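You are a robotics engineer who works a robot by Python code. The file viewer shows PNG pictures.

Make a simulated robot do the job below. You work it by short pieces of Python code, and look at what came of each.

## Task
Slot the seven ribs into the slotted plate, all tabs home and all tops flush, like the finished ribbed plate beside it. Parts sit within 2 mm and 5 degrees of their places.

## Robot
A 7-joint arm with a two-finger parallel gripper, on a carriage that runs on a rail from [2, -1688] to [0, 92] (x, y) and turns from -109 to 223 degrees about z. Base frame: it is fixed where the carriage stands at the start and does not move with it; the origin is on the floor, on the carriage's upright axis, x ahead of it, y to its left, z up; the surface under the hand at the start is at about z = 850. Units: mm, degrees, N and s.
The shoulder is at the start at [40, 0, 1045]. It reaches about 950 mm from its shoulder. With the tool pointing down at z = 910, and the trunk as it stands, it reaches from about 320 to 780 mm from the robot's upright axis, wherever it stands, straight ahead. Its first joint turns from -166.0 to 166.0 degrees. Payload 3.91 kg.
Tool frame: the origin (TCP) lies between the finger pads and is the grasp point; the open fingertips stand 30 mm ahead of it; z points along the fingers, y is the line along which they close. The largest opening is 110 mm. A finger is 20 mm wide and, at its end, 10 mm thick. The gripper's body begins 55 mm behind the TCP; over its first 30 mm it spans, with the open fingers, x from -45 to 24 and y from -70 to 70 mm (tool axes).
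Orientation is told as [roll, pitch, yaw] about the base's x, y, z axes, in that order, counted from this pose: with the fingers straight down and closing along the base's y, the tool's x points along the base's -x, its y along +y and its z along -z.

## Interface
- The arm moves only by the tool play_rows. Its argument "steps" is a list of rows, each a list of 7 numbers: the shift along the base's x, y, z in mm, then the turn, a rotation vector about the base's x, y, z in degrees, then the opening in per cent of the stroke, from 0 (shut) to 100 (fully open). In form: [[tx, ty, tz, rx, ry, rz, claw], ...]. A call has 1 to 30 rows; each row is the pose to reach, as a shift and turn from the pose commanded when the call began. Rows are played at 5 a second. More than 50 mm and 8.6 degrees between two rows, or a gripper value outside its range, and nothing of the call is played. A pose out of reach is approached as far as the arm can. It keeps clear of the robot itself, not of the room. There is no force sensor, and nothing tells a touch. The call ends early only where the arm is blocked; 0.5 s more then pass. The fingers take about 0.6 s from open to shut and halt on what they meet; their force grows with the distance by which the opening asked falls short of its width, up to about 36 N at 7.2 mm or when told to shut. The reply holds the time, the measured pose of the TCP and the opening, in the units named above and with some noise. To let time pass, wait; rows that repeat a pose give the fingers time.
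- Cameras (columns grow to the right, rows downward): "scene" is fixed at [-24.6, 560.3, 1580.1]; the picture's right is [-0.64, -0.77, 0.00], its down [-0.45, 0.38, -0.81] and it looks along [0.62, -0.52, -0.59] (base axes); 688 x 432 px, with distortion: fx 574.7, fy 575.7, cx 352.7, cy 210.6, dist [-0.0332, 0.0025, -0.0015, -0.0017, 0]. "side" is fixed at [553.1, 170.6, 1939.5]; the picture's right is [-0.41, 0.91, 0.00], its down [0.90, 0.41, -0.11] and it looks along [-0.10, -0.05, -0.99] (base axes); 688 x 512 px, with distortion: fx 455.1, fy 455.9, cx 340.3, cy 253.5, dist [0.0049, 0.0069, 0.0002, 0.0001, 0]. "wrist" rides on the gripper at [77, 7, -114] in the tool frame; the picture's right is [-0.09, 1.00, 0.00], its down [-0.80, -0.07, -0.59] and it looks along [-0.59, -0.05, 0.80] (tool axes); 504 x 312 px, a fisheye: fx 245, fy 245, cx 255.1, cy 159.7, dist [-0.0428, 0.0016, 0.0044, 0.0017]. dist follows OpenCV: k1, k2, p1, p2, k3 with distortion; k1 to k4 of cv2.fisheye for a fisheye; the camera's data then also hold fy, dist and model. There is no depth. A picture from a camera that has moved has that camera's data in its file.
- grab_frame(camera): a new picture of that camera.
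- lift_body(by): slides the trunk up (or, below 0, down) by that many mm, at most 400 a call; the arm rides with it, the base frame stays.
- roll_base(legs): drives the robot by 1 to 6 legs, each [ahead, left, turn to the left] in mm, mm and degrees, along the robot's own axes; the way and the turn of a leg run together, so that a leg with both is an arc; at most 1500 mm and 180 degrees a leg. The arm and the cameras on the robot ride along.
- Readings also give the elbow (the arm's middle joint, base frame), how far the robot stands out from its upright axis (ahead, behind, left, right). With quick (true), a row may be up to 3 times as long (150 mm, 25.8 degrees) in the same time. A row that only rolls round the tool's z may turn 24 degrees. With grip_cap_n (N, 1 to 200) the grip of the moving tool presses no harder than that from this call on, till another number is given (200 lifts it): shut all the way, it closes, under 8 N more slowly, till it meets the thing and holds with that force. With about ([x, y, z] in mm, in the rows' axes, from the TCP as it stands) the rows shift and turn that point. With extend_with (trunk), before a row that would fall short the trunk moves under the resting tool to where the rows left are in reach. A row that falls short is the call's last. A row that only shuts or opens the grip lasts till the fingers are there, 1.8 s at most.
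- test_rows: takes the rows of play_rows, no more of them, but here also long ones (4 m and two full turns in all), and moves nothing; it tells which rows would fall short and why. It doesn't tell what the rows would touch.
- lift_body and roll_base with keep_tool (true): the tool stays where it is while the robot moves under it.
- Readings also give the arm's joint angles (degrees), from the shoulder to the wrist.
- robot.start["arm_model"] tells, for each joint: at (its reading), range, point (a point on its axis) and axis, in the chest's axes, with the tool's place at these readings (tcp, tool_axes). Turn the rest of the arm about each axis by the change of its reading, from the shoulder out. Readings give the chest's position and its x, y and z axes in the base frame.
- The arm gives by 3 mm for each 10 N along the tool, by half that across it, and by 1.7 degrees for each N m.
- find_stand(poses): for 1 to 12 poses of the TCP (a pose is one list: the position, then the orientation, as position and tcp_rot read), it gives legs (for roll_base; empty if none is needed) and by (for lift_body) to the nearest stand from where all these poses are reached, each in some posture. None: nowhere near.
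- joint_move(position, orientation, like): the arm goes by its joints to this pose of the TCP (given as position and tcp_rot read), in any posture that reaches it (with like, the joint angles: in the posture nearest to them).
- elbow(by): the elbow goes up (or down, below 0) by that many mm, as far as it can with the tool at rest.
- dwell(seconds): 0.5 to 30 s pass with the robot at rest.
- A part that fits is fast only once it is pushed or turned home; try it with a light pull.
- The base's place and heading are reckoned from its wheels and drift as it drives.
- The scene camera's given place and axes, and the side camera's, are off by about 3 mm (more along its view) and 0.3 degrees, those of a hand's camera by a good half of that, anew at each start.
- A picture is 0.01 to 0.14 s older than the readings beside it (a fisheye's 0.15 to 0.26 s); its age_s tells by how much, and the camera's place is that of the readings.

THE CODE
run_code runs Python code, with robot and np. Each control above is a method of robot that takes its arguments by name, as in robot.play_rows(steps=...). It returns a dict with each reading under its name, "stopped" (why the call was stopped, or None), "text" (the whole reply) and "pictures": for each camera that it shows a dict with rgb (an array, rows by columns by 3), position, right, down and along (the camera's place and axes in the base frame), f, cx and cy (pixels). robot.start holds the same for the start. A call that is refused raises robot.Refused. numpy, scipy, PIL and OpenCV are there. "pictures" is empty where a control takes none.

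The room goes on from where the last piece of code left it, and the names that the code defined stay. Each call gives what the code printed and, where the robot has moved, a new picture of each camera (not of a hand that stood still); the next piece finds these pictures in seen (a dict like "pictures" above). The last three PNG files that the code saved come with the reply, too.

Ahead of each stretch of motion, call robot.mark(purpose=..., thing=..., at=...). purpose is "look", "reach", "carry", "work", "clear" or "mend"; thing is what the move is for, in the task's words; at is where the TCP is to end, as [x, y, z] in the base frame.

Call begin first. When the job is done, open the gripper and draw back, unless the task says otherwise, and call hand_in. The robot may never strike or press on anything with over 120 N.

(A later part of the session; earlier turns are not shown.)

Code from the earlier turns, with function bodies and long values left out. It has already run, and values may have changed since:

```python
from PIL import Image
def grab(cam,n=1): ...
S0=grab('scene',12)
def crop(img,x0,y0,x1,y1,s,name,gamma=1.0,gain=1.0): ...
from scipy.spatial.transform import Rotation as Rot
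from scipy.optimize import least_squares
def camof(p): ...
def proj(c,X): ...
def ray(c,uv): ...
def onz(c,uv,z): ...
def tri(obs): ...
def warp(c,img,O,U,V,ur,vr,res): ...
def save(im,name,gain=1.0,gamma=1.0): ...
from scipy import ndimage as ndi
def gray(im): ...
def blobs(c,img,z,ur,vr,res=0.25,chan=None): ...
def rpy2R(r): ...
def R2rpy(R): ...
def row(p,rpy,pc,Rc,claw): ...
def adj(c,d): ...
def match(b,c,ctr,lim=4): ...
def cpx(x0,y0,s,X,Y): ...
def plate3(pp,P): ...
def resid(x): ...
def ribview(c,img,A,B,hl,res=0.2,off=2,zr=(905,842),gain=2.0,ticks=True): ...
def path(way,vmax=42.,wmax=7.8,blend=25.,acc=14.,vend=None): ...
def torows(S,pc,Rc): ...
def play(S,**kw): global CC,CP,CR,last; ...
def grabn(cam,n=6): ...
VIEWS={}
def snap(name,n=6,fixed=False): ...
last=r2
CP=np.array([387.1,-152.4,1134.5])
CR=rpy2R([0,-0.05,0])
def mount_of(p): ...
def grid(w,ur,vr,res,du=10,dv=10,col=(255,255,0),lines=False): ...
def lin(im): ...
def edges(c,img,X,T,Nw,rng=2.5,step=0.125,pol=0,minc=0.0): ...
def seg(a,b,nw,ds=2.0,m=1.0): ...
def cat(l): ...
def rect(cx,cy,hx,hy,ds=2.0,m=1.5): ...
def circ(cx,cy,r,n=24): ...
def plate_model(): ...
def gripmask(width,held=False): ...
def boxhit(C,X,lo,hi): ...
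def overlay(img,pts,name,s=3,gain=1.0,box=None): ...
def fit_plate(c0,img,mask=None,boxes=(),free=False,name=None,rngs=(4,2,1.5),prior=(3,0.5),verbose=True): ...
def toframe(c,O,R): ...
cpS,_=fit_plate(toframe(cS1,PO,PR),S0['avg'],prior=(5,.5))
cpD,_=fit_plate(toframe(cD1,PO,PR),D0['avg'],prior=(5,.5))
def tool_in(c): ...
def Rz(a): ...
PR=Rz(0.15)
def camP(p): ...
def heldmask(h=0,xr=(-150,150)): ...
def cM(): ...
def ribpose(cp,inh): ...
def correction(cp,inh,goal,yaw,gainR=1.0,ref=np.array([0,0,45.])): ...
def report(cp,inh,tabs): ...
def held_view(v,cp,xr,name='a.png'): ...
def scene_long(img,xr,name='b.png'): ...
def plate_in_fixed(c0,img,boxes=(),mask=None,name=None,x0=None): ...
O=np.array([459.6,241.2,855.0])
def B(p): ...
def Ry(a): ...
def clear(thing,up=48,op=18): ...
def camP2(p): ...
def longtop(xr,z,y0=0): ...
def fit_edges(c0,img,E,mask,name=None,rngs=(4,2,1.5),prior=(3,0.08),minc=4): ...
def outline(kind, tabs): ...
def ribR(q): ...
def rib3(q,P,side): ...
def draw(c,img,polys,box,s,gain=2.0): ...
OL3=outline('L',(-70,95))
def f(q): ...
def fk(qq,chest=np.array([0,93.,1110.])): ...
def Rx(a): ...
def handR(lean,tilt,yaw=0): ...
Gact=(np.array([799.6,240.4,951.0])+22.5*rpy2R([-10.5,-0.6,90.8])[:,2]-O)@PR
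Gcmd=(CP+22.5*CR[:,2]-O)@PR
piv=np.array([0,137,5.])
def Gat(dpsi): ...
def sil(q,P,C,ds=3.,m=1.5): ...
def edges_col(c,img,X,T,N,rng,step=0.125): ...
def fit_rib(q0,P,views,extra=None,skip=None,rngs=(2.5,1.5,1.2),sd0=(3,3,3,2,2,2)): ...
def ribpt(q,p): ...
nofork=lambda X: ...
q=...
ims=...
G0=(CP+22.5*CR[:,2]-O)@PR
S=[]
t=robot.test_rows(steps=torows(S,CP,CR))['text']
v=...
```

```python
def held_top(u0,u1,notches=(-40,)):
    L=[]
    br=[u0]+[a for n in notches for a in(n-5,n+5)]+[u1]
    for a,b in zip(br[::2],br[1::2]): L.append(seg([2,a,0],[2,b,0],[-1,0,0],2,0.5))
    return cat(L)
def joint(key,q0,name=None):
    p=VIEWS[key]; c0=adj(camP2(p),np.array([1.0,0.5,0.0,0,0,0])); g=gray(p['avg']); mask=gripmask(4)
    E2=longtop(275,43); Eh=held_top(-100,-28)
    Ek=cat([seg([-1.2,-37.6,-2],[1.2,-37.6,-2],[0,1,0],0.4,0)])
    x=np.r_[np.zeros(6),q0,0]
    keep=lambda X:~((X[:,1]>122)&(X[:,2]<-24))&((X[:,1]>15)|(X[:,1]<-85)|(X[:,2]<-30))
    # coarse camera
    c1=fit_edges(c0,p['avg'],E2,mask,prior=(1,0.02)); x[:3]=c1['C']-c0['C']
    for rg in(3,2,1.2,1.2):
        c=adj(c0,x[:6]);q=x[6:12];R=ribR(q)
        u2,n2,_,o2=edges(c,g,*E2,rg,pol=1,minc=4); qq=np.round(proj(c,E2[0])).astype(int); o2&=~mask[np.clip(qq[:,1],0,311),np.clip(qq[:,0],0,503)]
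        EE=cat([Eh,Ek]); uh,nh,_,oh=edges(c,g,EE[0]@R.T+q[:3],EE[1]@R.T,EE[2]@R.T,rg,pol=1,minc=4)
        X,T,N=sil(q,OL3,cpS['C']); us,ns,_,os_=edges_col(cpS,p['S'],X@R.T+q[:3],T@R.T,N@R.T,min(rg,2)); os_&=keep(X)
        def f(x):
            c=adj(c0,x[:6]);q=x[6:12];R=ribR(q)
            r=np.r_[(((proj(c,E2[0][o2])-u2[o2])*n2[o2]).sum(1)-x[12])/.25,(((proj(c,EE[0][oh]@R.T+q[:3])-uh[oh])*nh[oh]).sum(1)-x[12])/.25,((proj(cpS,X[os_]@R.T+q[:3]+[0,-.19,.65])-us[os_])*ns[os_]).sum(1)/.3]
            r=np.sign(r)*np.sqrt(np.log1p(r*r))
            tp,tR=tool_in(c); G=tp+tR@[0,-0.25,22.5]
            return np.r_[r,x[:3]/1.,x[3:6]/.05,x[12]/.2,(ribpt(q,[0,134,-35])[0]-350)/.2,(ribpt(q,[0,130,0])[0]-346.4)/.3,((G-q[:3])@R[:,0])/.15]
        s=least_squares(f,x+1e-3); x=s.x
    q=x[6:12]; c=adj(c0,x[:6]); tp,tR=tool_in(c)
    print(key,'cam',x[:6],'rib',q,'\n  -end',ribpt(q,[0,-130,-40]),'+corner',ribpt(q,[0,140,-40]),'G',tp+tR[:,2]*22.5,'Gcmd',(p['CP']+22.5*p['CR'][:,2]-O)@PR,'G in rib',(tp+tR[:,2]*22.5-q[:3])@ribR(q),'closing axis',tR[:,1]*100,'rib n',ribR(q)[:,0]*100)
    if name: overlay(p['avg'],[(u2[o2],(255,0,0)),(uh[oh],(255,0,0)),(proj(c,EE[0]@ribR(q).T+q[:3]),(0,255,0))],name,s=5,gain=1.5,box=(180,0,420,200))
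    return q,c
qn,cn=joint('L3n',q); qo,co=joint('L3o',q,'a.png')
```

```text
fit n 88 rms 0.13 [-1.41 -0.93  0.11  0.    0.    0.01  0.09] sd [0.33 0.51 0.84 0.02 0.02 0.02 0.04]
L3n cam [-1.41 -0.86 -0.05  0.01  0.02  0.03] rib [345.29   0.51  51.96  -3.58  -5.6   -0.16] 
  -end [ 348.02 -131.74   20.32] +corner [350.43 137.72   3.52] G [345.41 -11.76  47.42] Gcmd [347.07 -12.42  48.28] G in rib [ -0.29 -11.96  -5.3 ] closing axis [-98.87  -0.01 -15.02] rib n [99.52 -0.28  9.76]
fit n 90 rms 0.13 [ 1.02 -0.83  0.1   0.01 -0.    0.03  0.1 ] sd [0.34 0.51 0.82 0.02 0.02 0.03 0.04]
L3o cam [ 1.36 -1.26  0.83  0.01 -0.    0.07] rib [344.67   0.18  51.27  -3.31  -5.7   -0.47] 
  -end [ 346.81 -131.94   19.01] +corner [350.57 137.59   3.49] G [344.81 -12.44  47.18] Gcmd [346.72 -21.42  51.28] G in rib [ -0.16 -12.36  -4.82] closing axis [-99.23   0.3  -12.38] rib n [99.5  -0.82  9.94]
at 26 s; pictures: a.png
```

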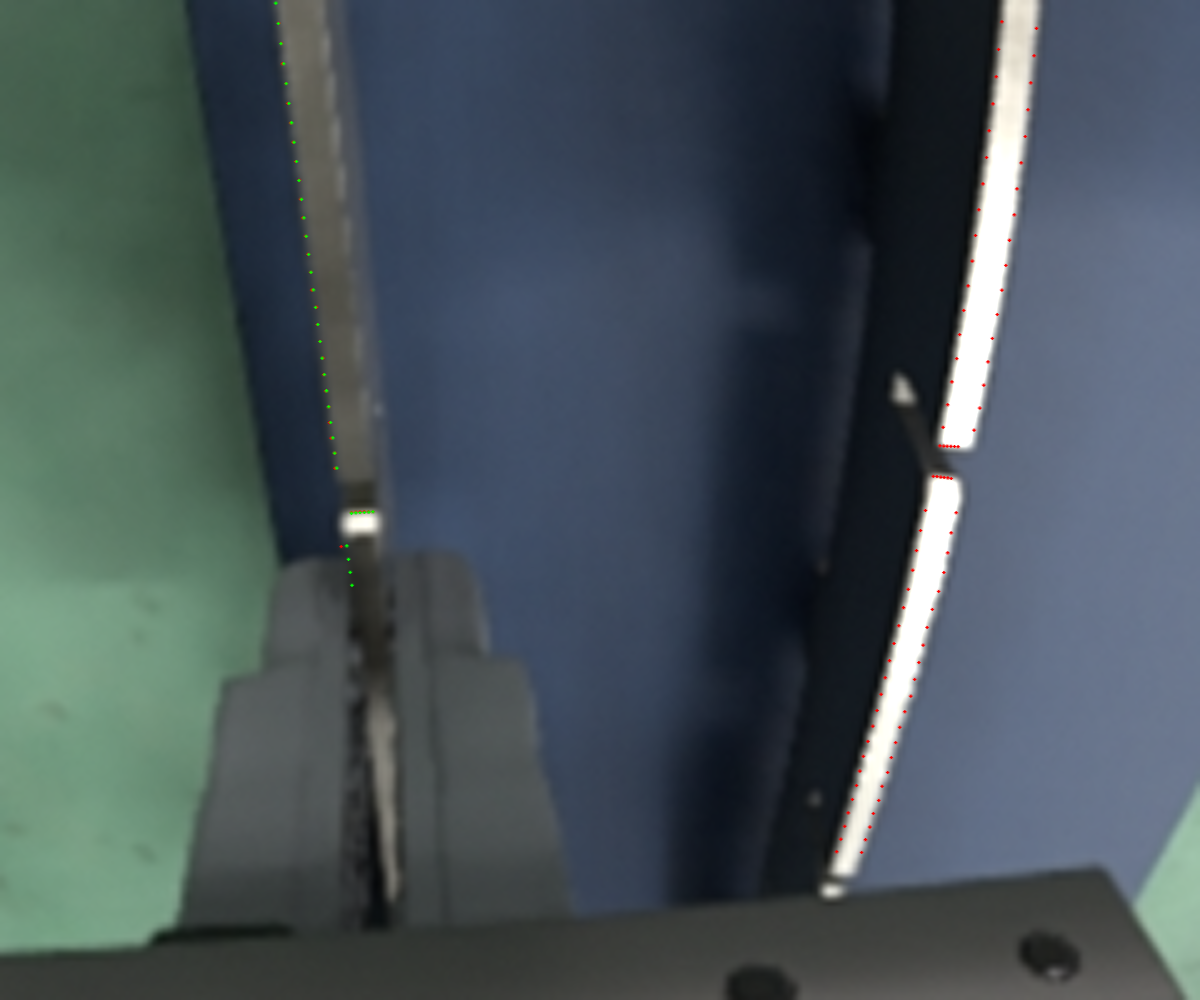

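```python
def Gpose(G,lean,tilt,yaw=0,cl=0):
    R=handR(lean,tilt,yaw); p=B(G)-22.5*R[:,2]; return (p,R,cl)
def wdist(s): return round(np.linalg.norm(s[0]-205*s[1][:,2]-[40,93,1110]),1)
S=[Gpose(*a) for a in [([347,-17,49.3],8.0,11.1),([347.4,-13,47],8.2,11.6),([347.8,-13,44.5],8.3,12.3),([348.2,-13,43],8.4,12.6),([348.9,-13,42.6],8.5,12.8),([349.6,-13,42.3],8.6,13.1),([350.3,-13,42],8.7,13.4),([350.3,-13,42],8.7,13.4)]]
print([wdist(s) for s in S])
robot.mark(purpose='mend',thing='second long rib',at=[float(a) for a in S[-1][0]])
t=robot.test_rows(steps=torows(S,CP,CR))['text']; print(t)
if t.startswith('every'):
    play(S); print(last['joint angles'],last['position']-CP,last['tcp_rot']-R2rpy(CR))
    v=snap('L3p',fixed=True)
    qp,cp=joint('L3p',[347,0,47,-1.7,-5.5,0],'b.png')
    Image.fromarray(draw(cpS,v['S'],[(rib3(qp,OL3,-1),(255,0,0))],(115,190,275,295),8)).save('a.png')
    Image.fromarray(np.hstack([crop(VIEWS[k]['S'],244,205,268,230,20,'c.png',0.9,2.6) for k in('L3h','L3o','L3p')])).save('c.png')
```

```text
[np.float64(741.1), np.float64(741.0), np.float64(740.7), np.float64(740.6), np.float64(740.9), np.float64(741.1), np.float64(741.3), np.float64(741.3)]
every row is in reach
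8 rows; cmd [806.64 223.89 918.64] [ -8.94 -13.24  92.21] | read [804.2, 225.9, 922.1] [-8.1, -12.5, 91.9] w 3.8 stopped None t 28.1
[-1.6, 80.4, 29.9, 20.9, -18.5, 71.5, -81.7] [-2.44  2.01  3.46] [ 0.84  0.74 -0.31]
fit n 89 rms 0.15 [ 1.96 -0.71  0.25 -0.   -0.   -0.    0.12] sd [0.36 0.55 0.84 0.02 0.02 0.02 0.04]
L3p cam [ 2.04 -0.85  0.46 -0.   -0.01 -0.  ] rib [346.11  -0.56  49.74  -2.54  -5.58   0.08] 
  -end [ 349.62 -132.2    15.71] +corner [350.42 137.54   3.79] G [346.24 -13.13  45.41] Gcmd [350.3 -13.   42. ] G in rib [ -0.31 -12.37  -4.88] closing axis [-99.05  -0.14 -13.78] rib n [99.53  0.14  9.73]
at 28 s; pictures: scene, wrist, side, b.png, a.png, c.png
```

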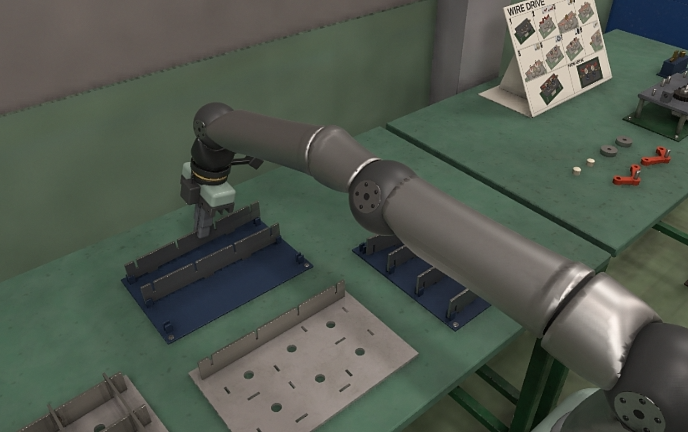

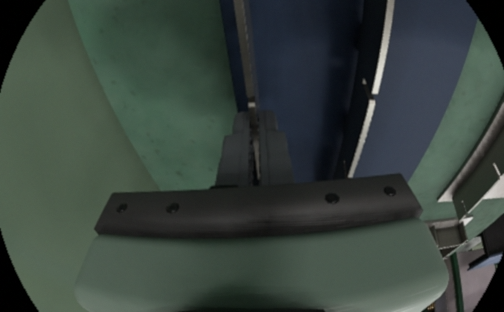

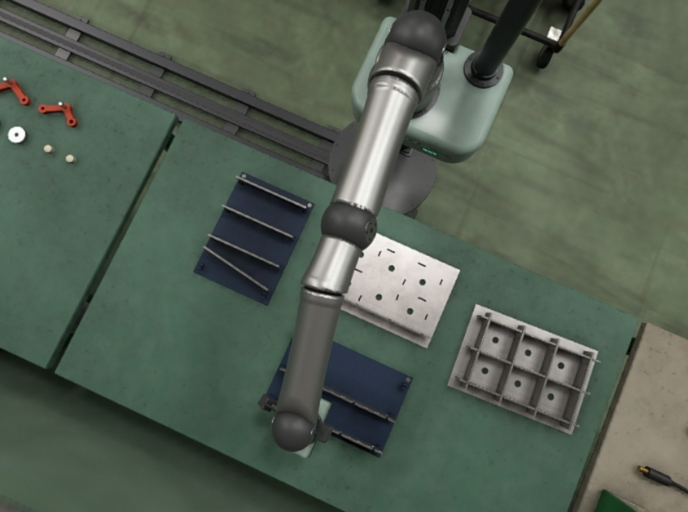

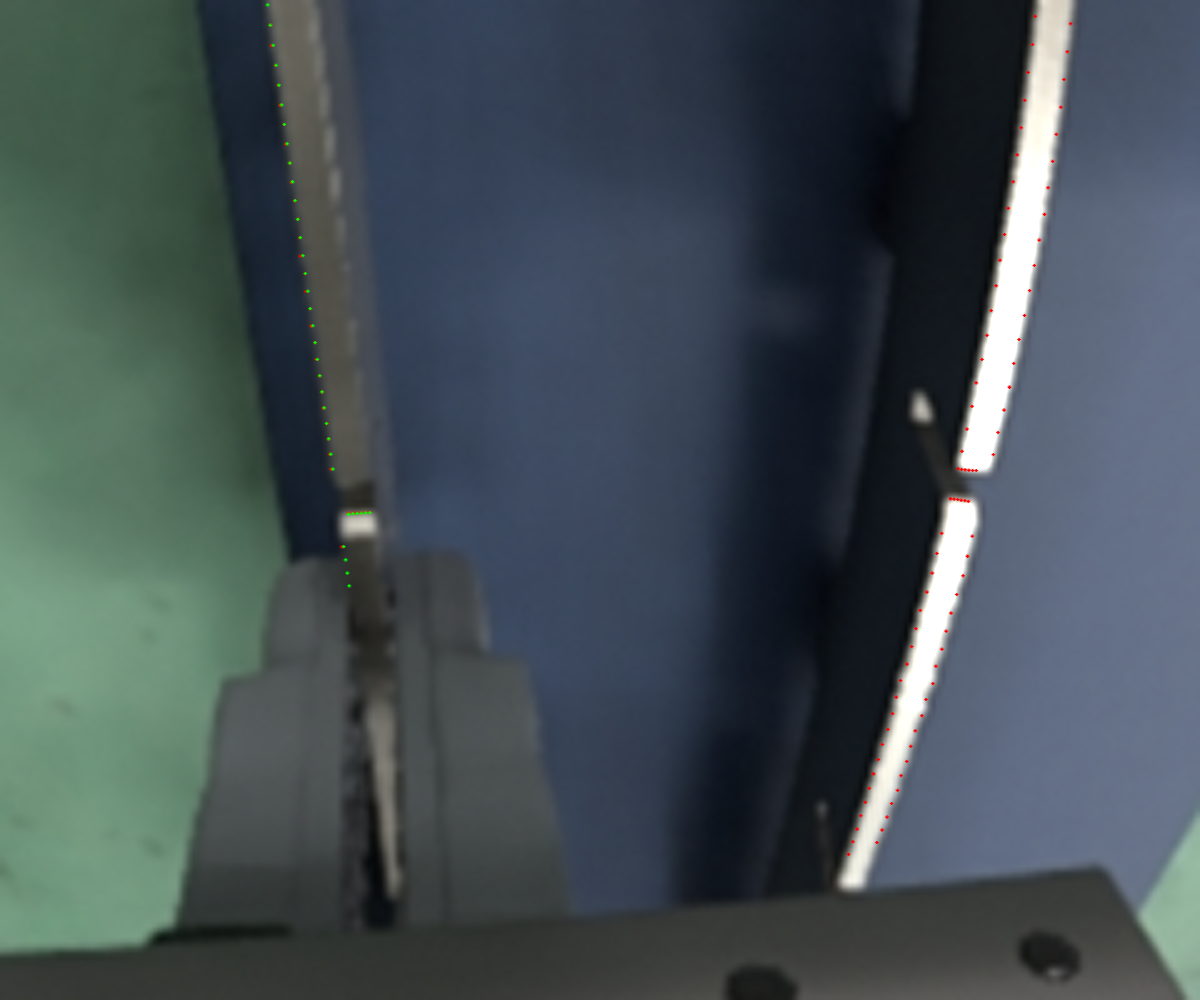

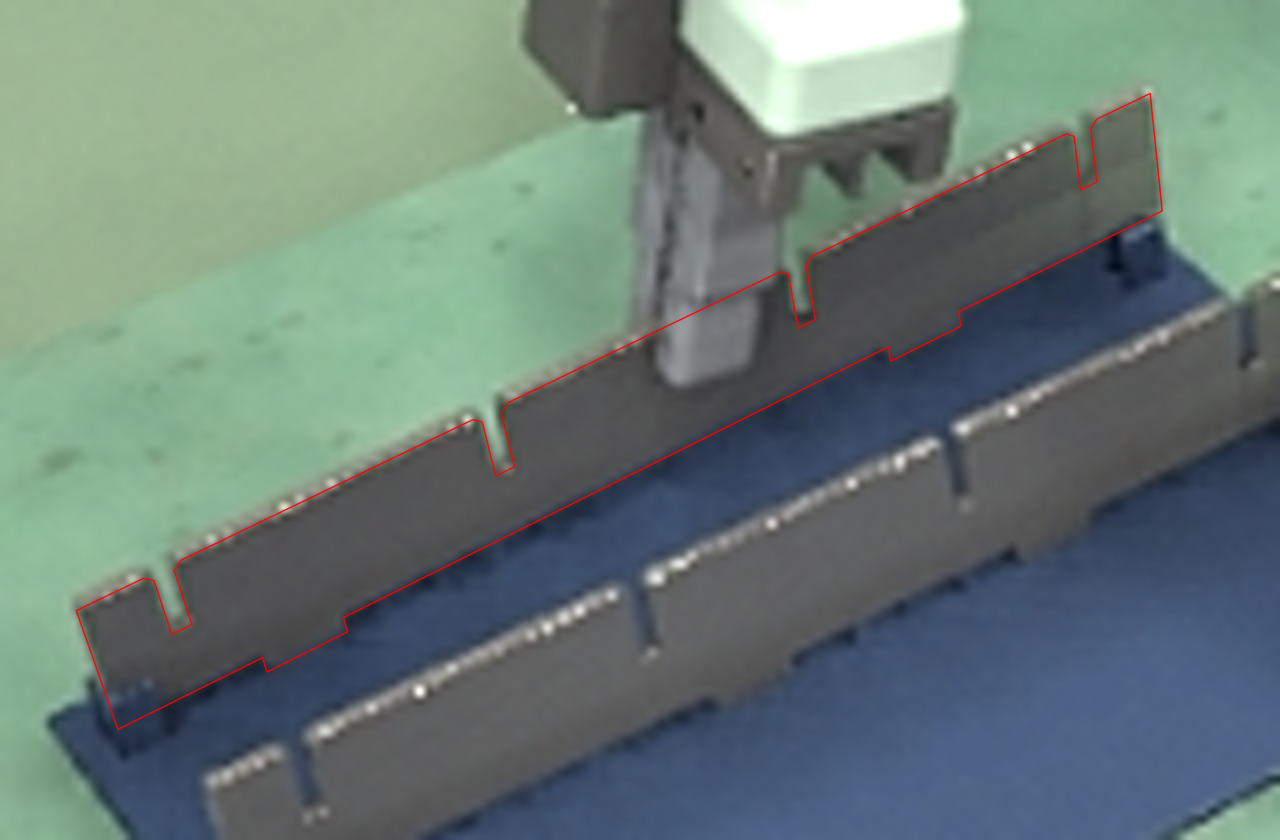

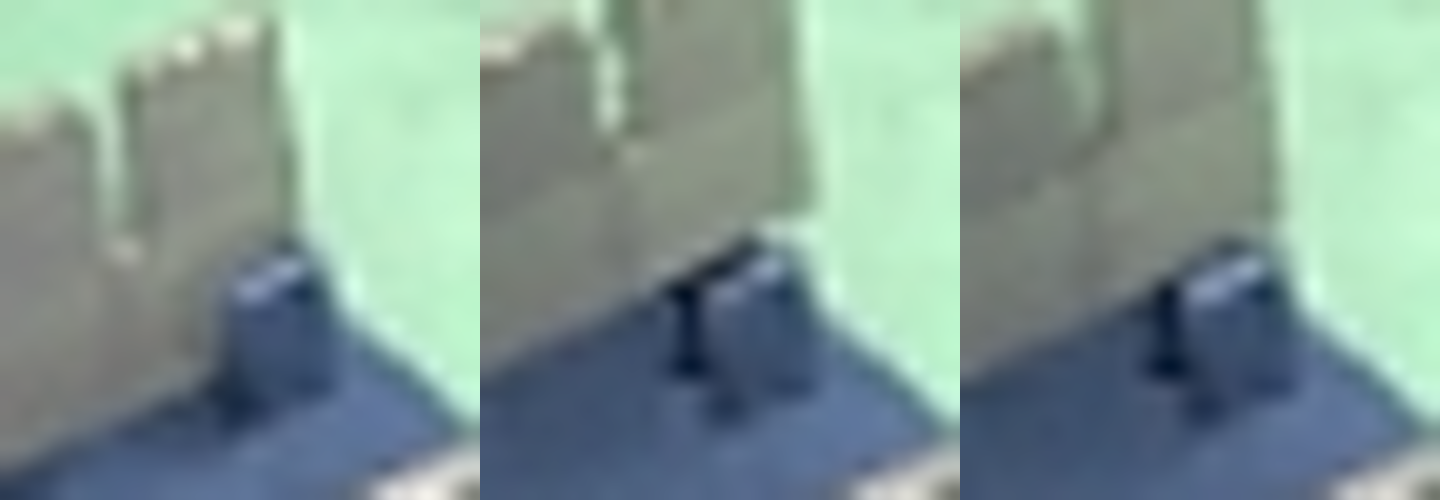

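```python
im=np.mean([VIEWS[k]['S'] for k in('L3l','L3m')],0); im2=np.mean([VIEWS[k]['S'] for k in('L3h','L3g','L3l','L3m','L3n','L3o','L3p')],0)
ims=[grid(warp(cpS,I,[xr,0,0],[0,1,0],[0,0,1],(y0-15,y0+15),(30,-12),0.09)*2.6,(y0-15,y0+15),(30,-12),0.09,5,2) for I,xr,y0 in((im,350,-134),(im2,200,-134),(im2,200,134),(VIEWS['L3p']['S'],350,-134))]
Image.fromarray(np.hstack(ims)).save('a.png')
ims=[grid(warp(cpD,VIEWS['L3m']['D'],[0,0,14],[0,1,0],[1,0,0],(y0-15,y0+15),(xr-15,xr+15),0.07)*3,(y0-15,y0+15),(xr-15,xr+15),0.07,5,2) for xr,y0 in((350,-134),(200,-134),(200,134))]
Image.fromarray(np.hstack(ims)).save('b.png')
p=VIEWS['L1q']; c,_=fit_plate(camP(p),p['avg'],gripmask(4)|heldmask(),verbose=False)
print(proj(c,[[200,134,14],[200,-134,14]]))
p=VIEWS['L1t']; crop(p['avg'],0,0,504,312,3,'c.png',0.8,1.5)
for k,q0 in(('L3l',[340,9,73,-12.6,-6,-1.5]),('L3m',[344,10,74,-13.6,-6,0.3])):
    try: joint(k,q0)
    except Exception as e: print(e)
```

```text
[[156.78 241.06]
 [ 61.91 -13.92]]
fit n 100 rms 0.24 [ 1.2   0.32 -3.34  0.   -0.    0.03  0.11] sd [0.11 0.2  0.43 0.02 0.02 0.03 0.04]
L3l cam [ 1.54 -0.15 -1.96 -0.03 -0.    0.08] rib [339.21  11.28  74.21 -13.64  -5.88  -1.92] 
  -end [ 335.51 -124.44   66.05] +corner [350.8  137.57   2.7 ] G [339.25  -1.96  69.81] Gcmd [337.9   -9.97  79.9 ] G in rib [  0.04 -11.81  -7.42] closing axis [-98.46   1.07 -17.46] rib n [99.42 -3.33 10.24]
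fit n 100 rms 0.21 [-0.35  0.2  -2.34 -0.    0.   -0.01  0.12] sd [0.12 0.16 0.41 0.02 0.02 0.02 0.04]
L3m cam [ 0.26 -0.39  0.19 -0.04  0.01 -0.  ] rib [343.46  11.6   76.08 -14.37  -5.93   0.18] 
  -end [ 344.55 -124.25   69.62] +corner [350.66 137.33   2.99] G [343.51  -1.56  74.48] Gcmd [347.45 -10.    79.89] G in rib [ -0.15 -12.36  -4.81] closing axis [-98.31  -0.89 -18.28] rib n [99.46  0.31 10.34]
at 28 s; pictures: a.png, b.png, c.png
```

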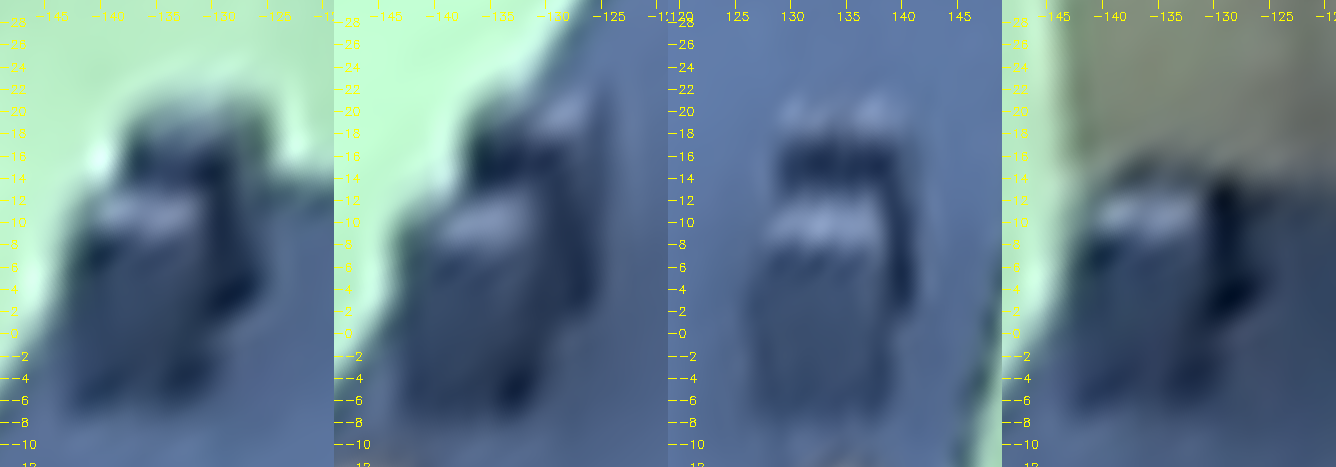

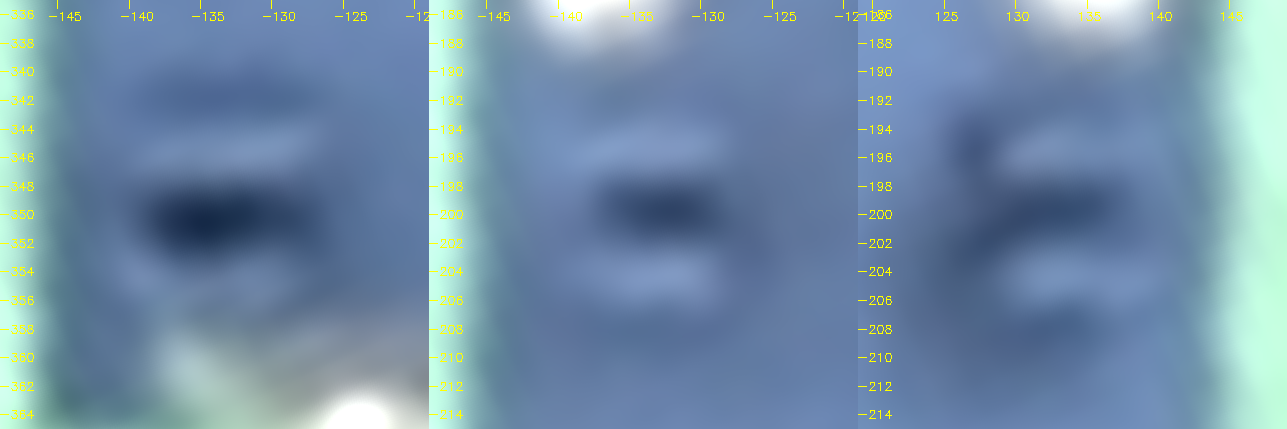

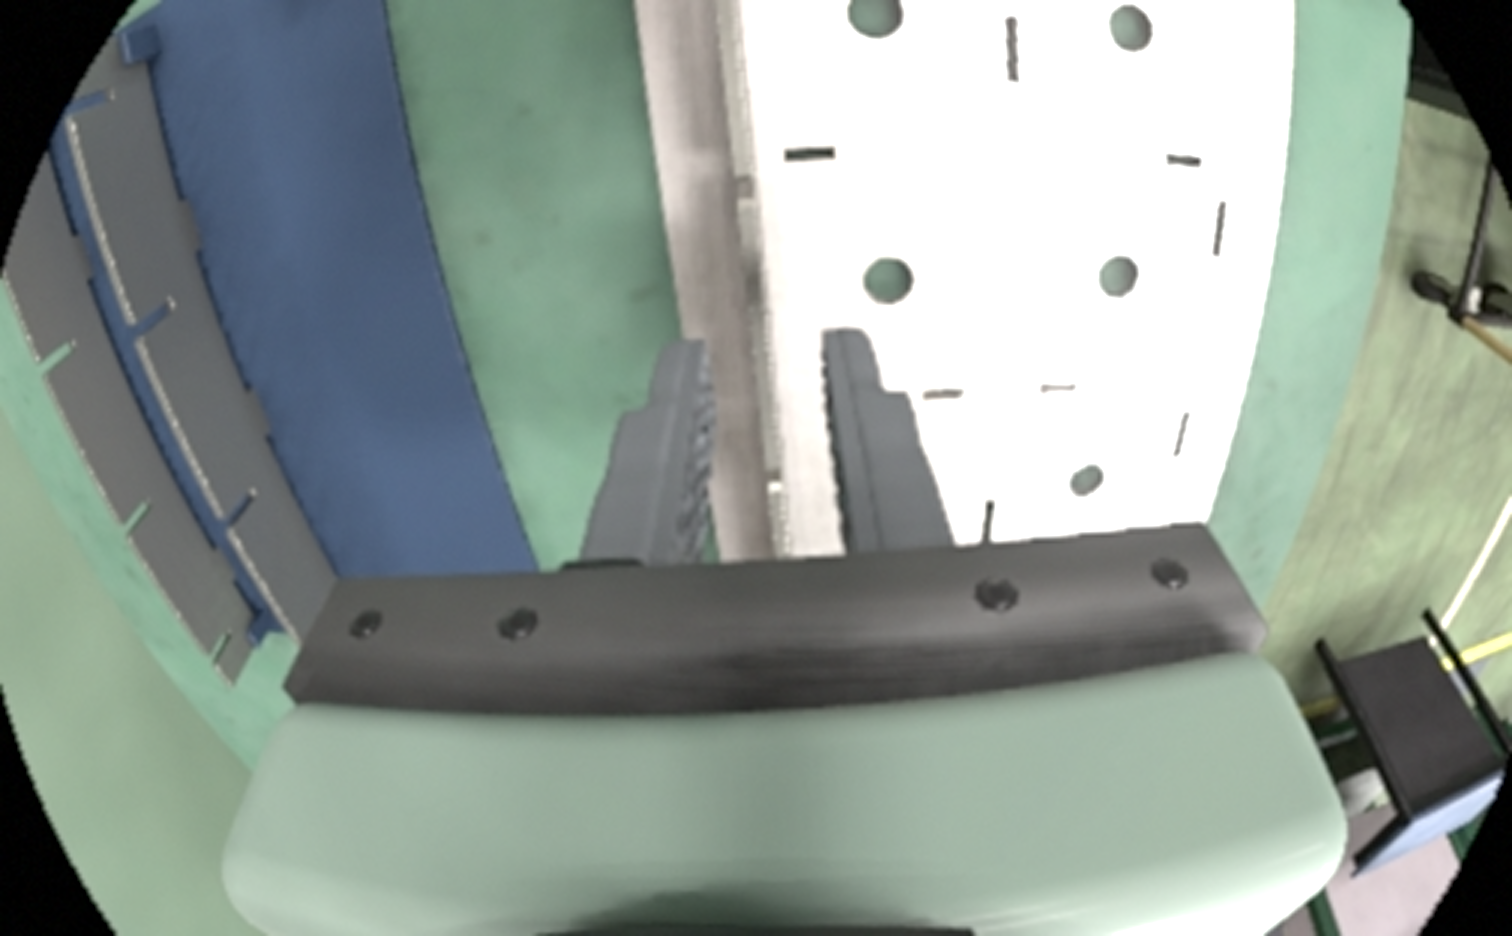

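```python
S=[Gpose(*a) for a in [([350.5,-13,43.2],8.8,13.0),([351.0,-13,43.8],8.9,12.9),([351.2,-13,43.6],9.0,13.0),([350.2,-13,42.5],8.7,13.3),([349.3,-13,41],8.5,13.7),([349.3,-13,41],8.5,13.7)]]
print([wdist(s) for s in S])
robot.mark(purpose='mend',thing='second long rib',at=[float(a) for a in S[-1][0]])
t=robot.test_rows(steps=torows(S,CP,CR))['text']; print(t)
if t.startswith('every'):
    play(S); print(last['joint angles'],last['position']-CP,last['tcp_rot']-R2rpy(CR))
    v=snap('L3q',fixed=True)
    qp,cp=joint('L3q',[347,-1,48,-2,-5.5,0])
    Image.fromarray(draw(cpS,v['S'],[(rib3(qp,OL3,-1),(255,0,0))],(115,190,275,295),8)).save('a.png')
    Image.fromarray(np.hstack([crop(VIEWS[k]['S'],244,205,268,230,20,'c.png',0.9,2.6) for k in('L3h','L3p','L3q')])).save('c.png')
```

```text
[np.float64(741.3), np.float64(741.4), np.float64(741.2), np.float64(741.2), np.float64(741.0), np.float64(741.0)]
every row is in reach
6 rows; cmd [805.72 223.78 917.62] [ -8.75 -13.55  92.21] | read [804.7, 224.4, 917.1] [-7.9, -13.9, 92.0] w 3.8 stopped None t 29.4
[-1.2, 81.2, 30.7, 20.0, -17.8, 71.7, -82.6] [-1.02  0.62 -0.52] [ 0.85 -0.35 -0.21]
fit n 87 rms 0.14 [ 0.38 -0.41  0.06 -0.   -0.   -0.    0.11] sd [0.33 0.52 0.72 0.02 0.02 0.02 0.04]
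L3q cam [ 0.35 -0.34 -0.02 -0.01  0.    0.  ] rib [346.57  -1.45  46.48  -1.19  -5.53   0.12] 
  -end [ 350.43 -132.25    9.36] +corner [350.41 137.7    3.79] G [346.8  -13.76  41.72] Gcmd [349.3 -13.   41. ] G in rib [ -0.25 -12.2   -5.02] closing axis [-99.1    0.02 -13.38] rib n [99.54  0.2   9.63]
at 29 s; pictures: scene, wrist, side, a.png, c.png
```

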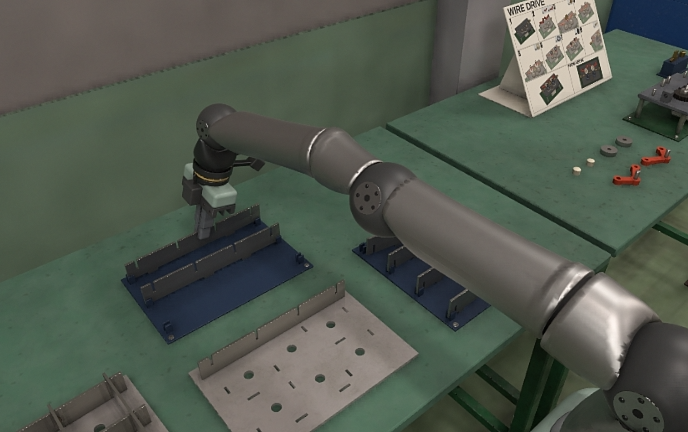

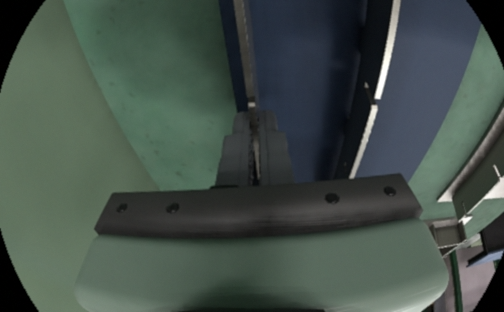

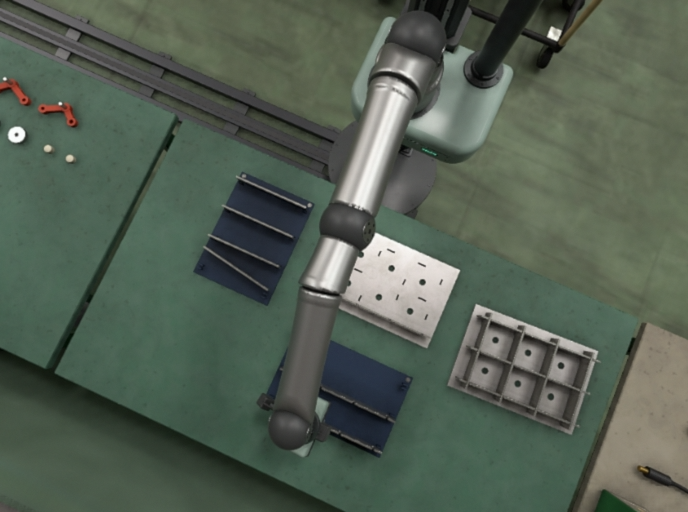

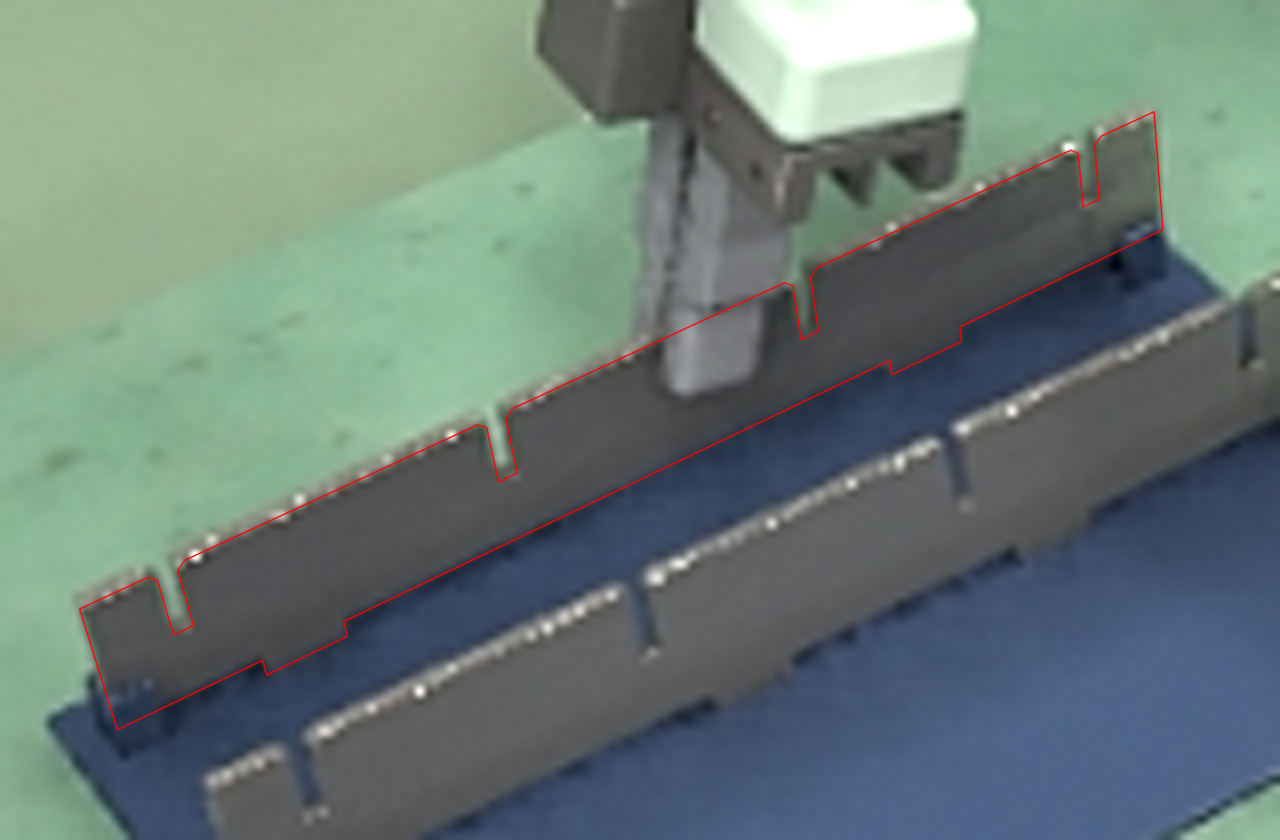

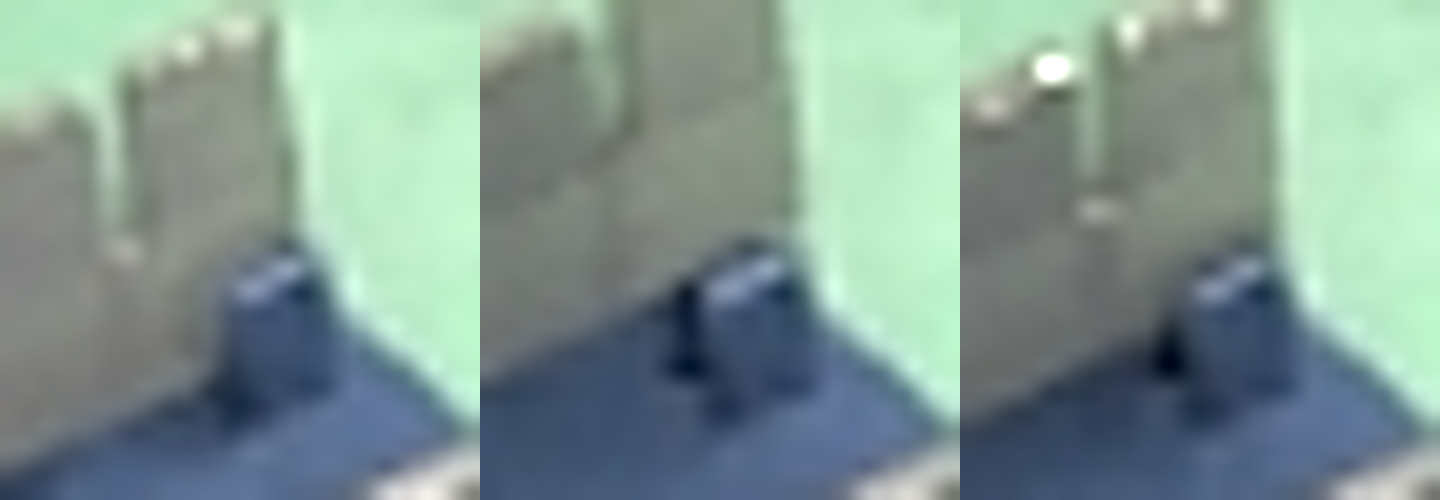

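```python
S=[Gpose(*a) for a in [([350.3,-13.5,39.8],8.8,14.2),([351.6,-14,38.8],9.2,14.7),([352.7,-14.2,38.3],9.5,15.0),([352.7,-14.2,38.3],9.5,15.0)]]
print([wdist(s) for s in S])
robot.mark(purpose='mend',thing='second long rib',at=[float(a) for a in S[-1][0]])
t=robot.test_rows(steps=torows(S,CP,CR))['text']; print(t)
if t.startswith('every'):
    play(S); print(last['joint angles'],last['position']-CP,last['tcp_rot']-R2rpy(CR))
    v=snap('L3r',fixed=True)
    Image.fromarray(np.vstack([grid(warp(cpD,VIEWS[k]['D'],[0,0,43],[0,1,0],[1,0,0],(-160,160),(330,365),0.25)*1.8,(-160,160),(330,365),0.25) for k in('L1t','L3q','L3r')])).save('c.png')
    def top_x(img,ys=np.arange(50,112,2.)):
        pr=gray(warp(cpD,img,[0,0,43],[0,1,0],[1,0,0],(50,112),(335,365),0.1)).mean(1); w=np.clip(pr-(pr.max()*.5+pr[:40].mean()*.5),0,None); return 335+0.1*np.average(np.arange(len(w)),weights=w)
    print([round(top_x(VIEWS[k]['D']),2) for k in('L1t','L3g','L3q','L3r')])
    crop(v['S'],115,190,275,295,8,'a.png',1,2); crop(v['avg'],100,0,400,200,4,'b.png',0.8,1.3)
```

```text
[np.float64(740.6), np.float64(740.3), np.float64(740.1), np.float64(740.1)]
every row is in reach
4 rows; cmd [808.76 222.09 914.74] [ -9.83 -14.79  92.68] | read [804.4, 222.7, 914.5] [-8.4, -14.7, 92.2] w 4.1 stopped None t 30.4
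[-0.5, 80.8, 31.1, 21.8, -17.3, 70.2, -83.0] [-4.36  0.61 -0.24] [ 1.43  0.09 -0.48]
[np.float64(349.67), np.float64(347.03), np.float64(347.02), np.float64(346.96)]
at 30 s; pictures: scene, wrist, side, c.png, a.png, b.png
```

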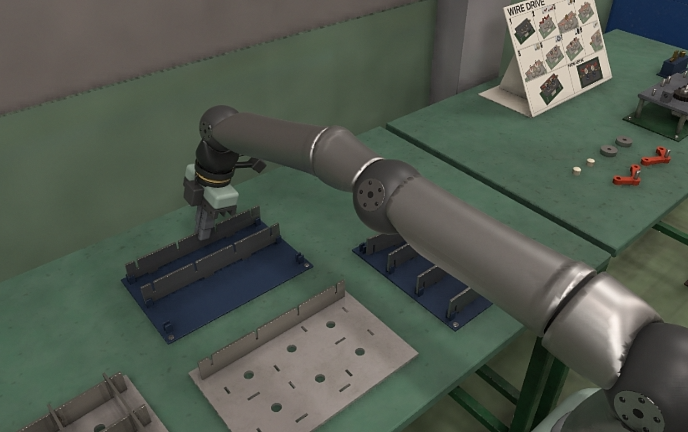

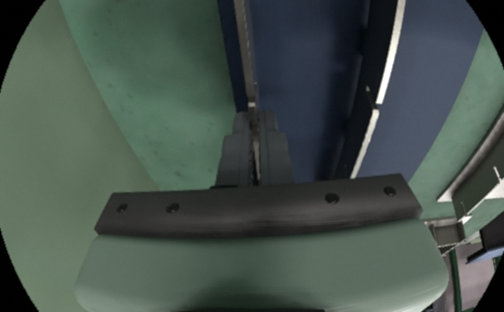

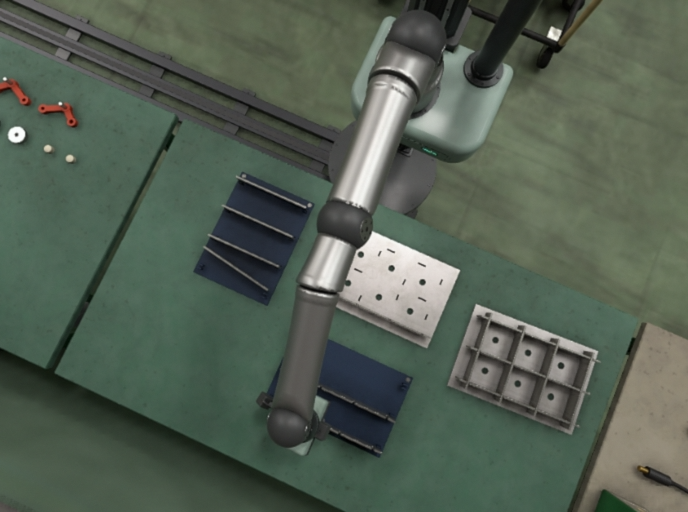

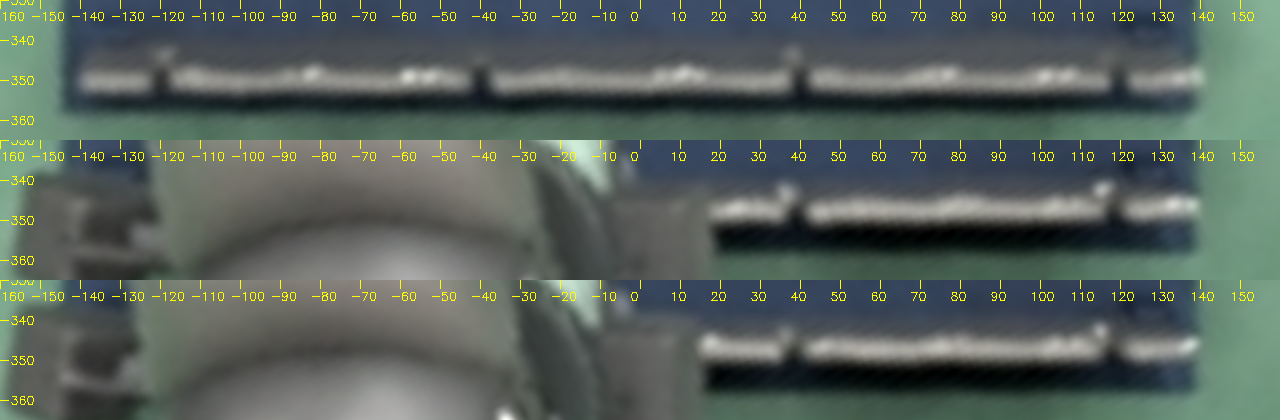

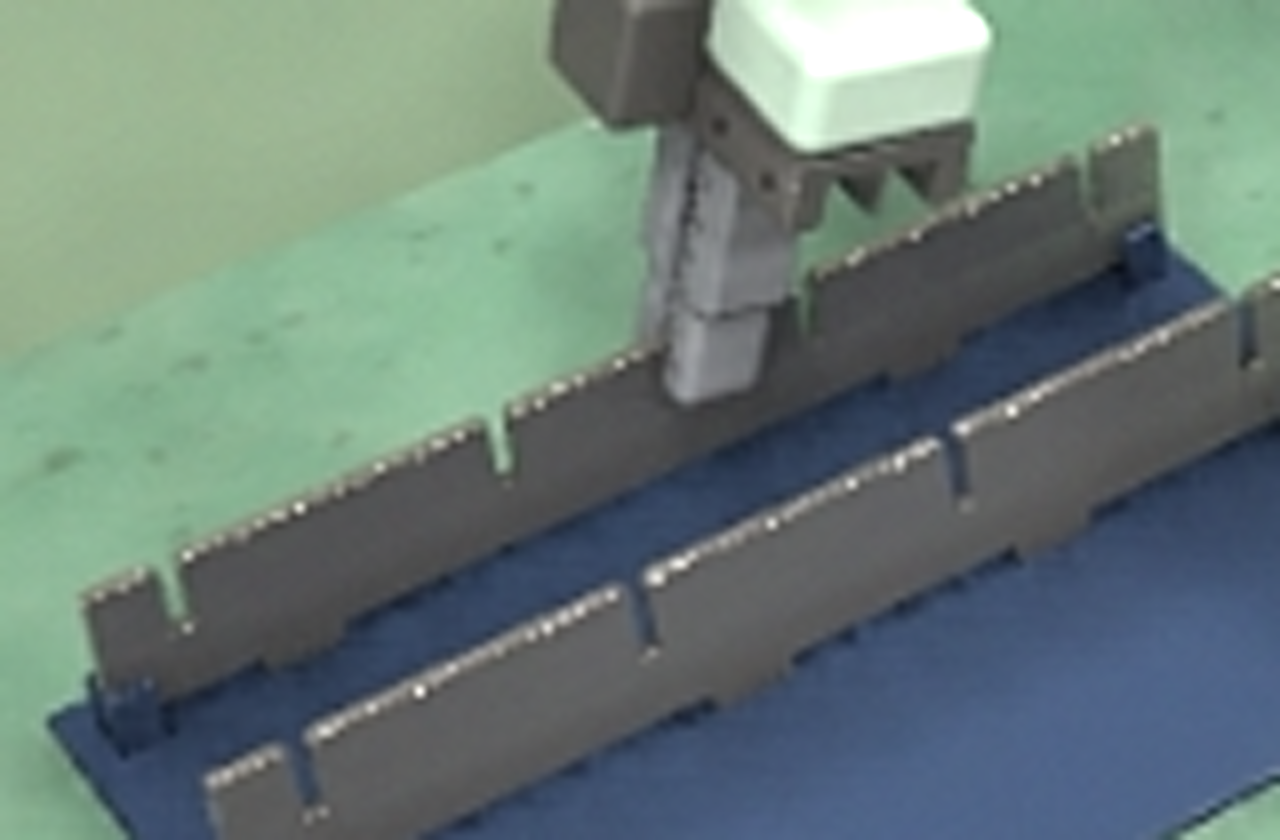

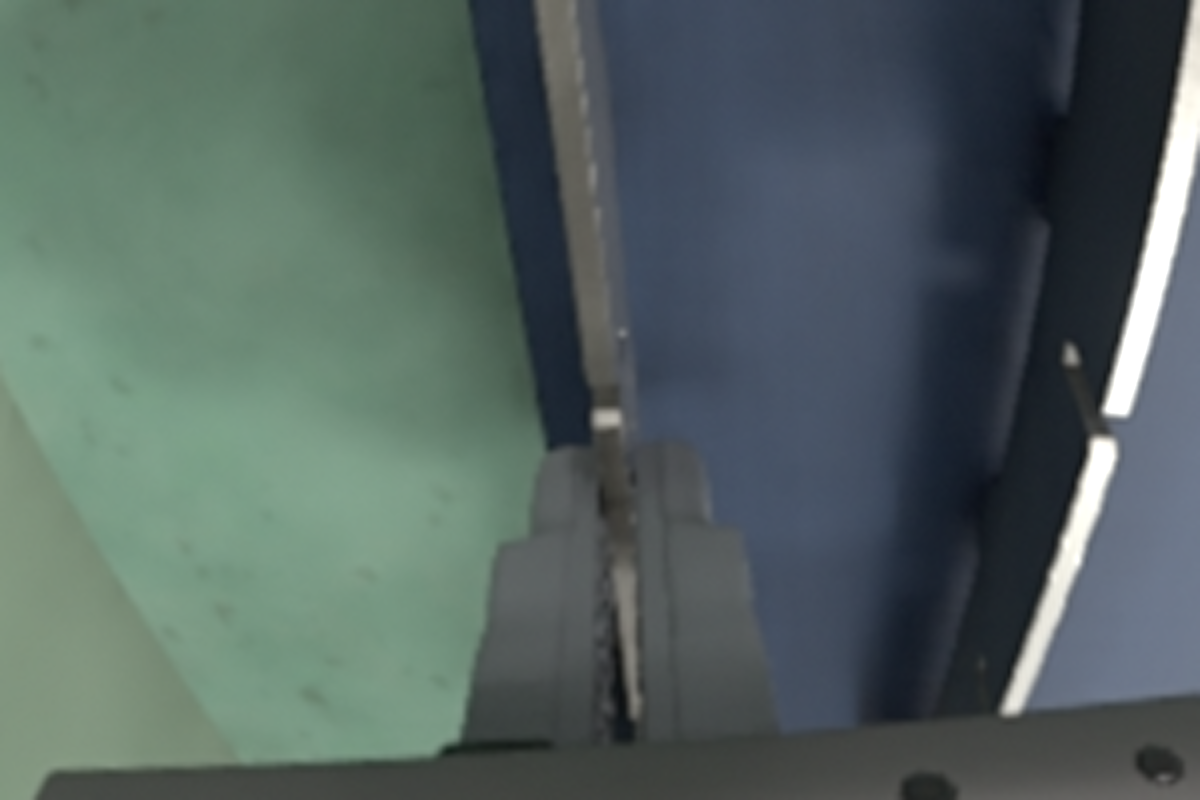

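```python
S=[Gpose(*a) for a in [([354,-14.2,38.5],9.8,15.0),([355.2,-14.2,39],10.1,15.0),([355.4,-14.2,40.5],10.2,15.0),([355.4,-14.2,42],10.2,15.0),([355.4,-14.2,42],10.2,15.0)]]
print([wdist(s) for s in S])
robot.mark(purpose='mend',thing='second long rib',at=[float(a) for a in S[-1][0]])
t=robot.test_rows(steps=torows(S,CP,CR))['text']; print(t)
keep2=lambda X:~((np.abs(X[:,1])>120)&(X[:,2]<-24))&((X[:,1]>15)|(X[:,1]<-85)|(X[:,2]<-30))
def state2(k,q0):
    p=VIEWS[k]; tx=top_x(p['D'])+0.33
    q,D=fit_rib(q0,OL3,[(cpS,p['S'],keep2)],extra=lambda x:[(ribpt(x,[0,134,-40])[0]-350.5)/.2,(ribpt(x,[0,-130,-40])[0]-350.5)/.2,(proj(cpD,ribpt(x,[0,80,0]))-proj(cpD,[tx,80,43]))@(cpD['R'][:2,0])/.05])
    print(k,'top x',round(tx,2),'ends z',ribpt(q,[0,-132,-40])[2]-.65,ribpt(q,[0,136,-40])[2]-.65); return q
if t.startswith('every'):
    play(S); print(last['joint angles'],last['position']-CP,last['tcp_rot']-R2rpy(CR))
    v=snap('L3s',fixed=True)
    qr=state2('L3r',[347,-2,44,0,-5,0]); qs=state2('L3s',[348,-2,45,0,-4,0])
    Image.fromarray(draw(cpS,v['S'],[(rib3(qr,OL3,-1),(255,0,0))],(115,190,275,295),8)).save('a.png')
```

```text
[np.float64(740.3), np.float64(740.4), np.float64(740.2), np.float64(740.2), np.float64(740.2)]
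every row is in reach
5 rows; cmd [811.2  222.1  918.39] [-10.55 -14.76  92.87] | read [804.6, 222.7, 914.4] [-8.3, -14.7, 92.3] w 4.1 stopped None t 31.4
[-0.8, 81.3, 31.1, 20.5, -17.2, 71.0, -83.3] [-6.6   0.6  -3.99] [ 2.25  0.06 -0.57]
rib [346.99  -2.31  44.62  -0.09  -5.11   0.05] n [177] sd [0.12 0.09 0.11 0.06 0.17 0.05]
L3r top x 347.29 ends z 4.334604073244064 3.9136171496866283
rib [347.11  -2.36  44.56  -0.07  -4.9    0.04] n [176] sd [0.12 0.1  0.11 0.07 0.17 0.05]
L3s top x 347.38 ends z 4.208307548451932 3.898024901005448
at 31 s; pictures: scene, wrist, side, a.png
```

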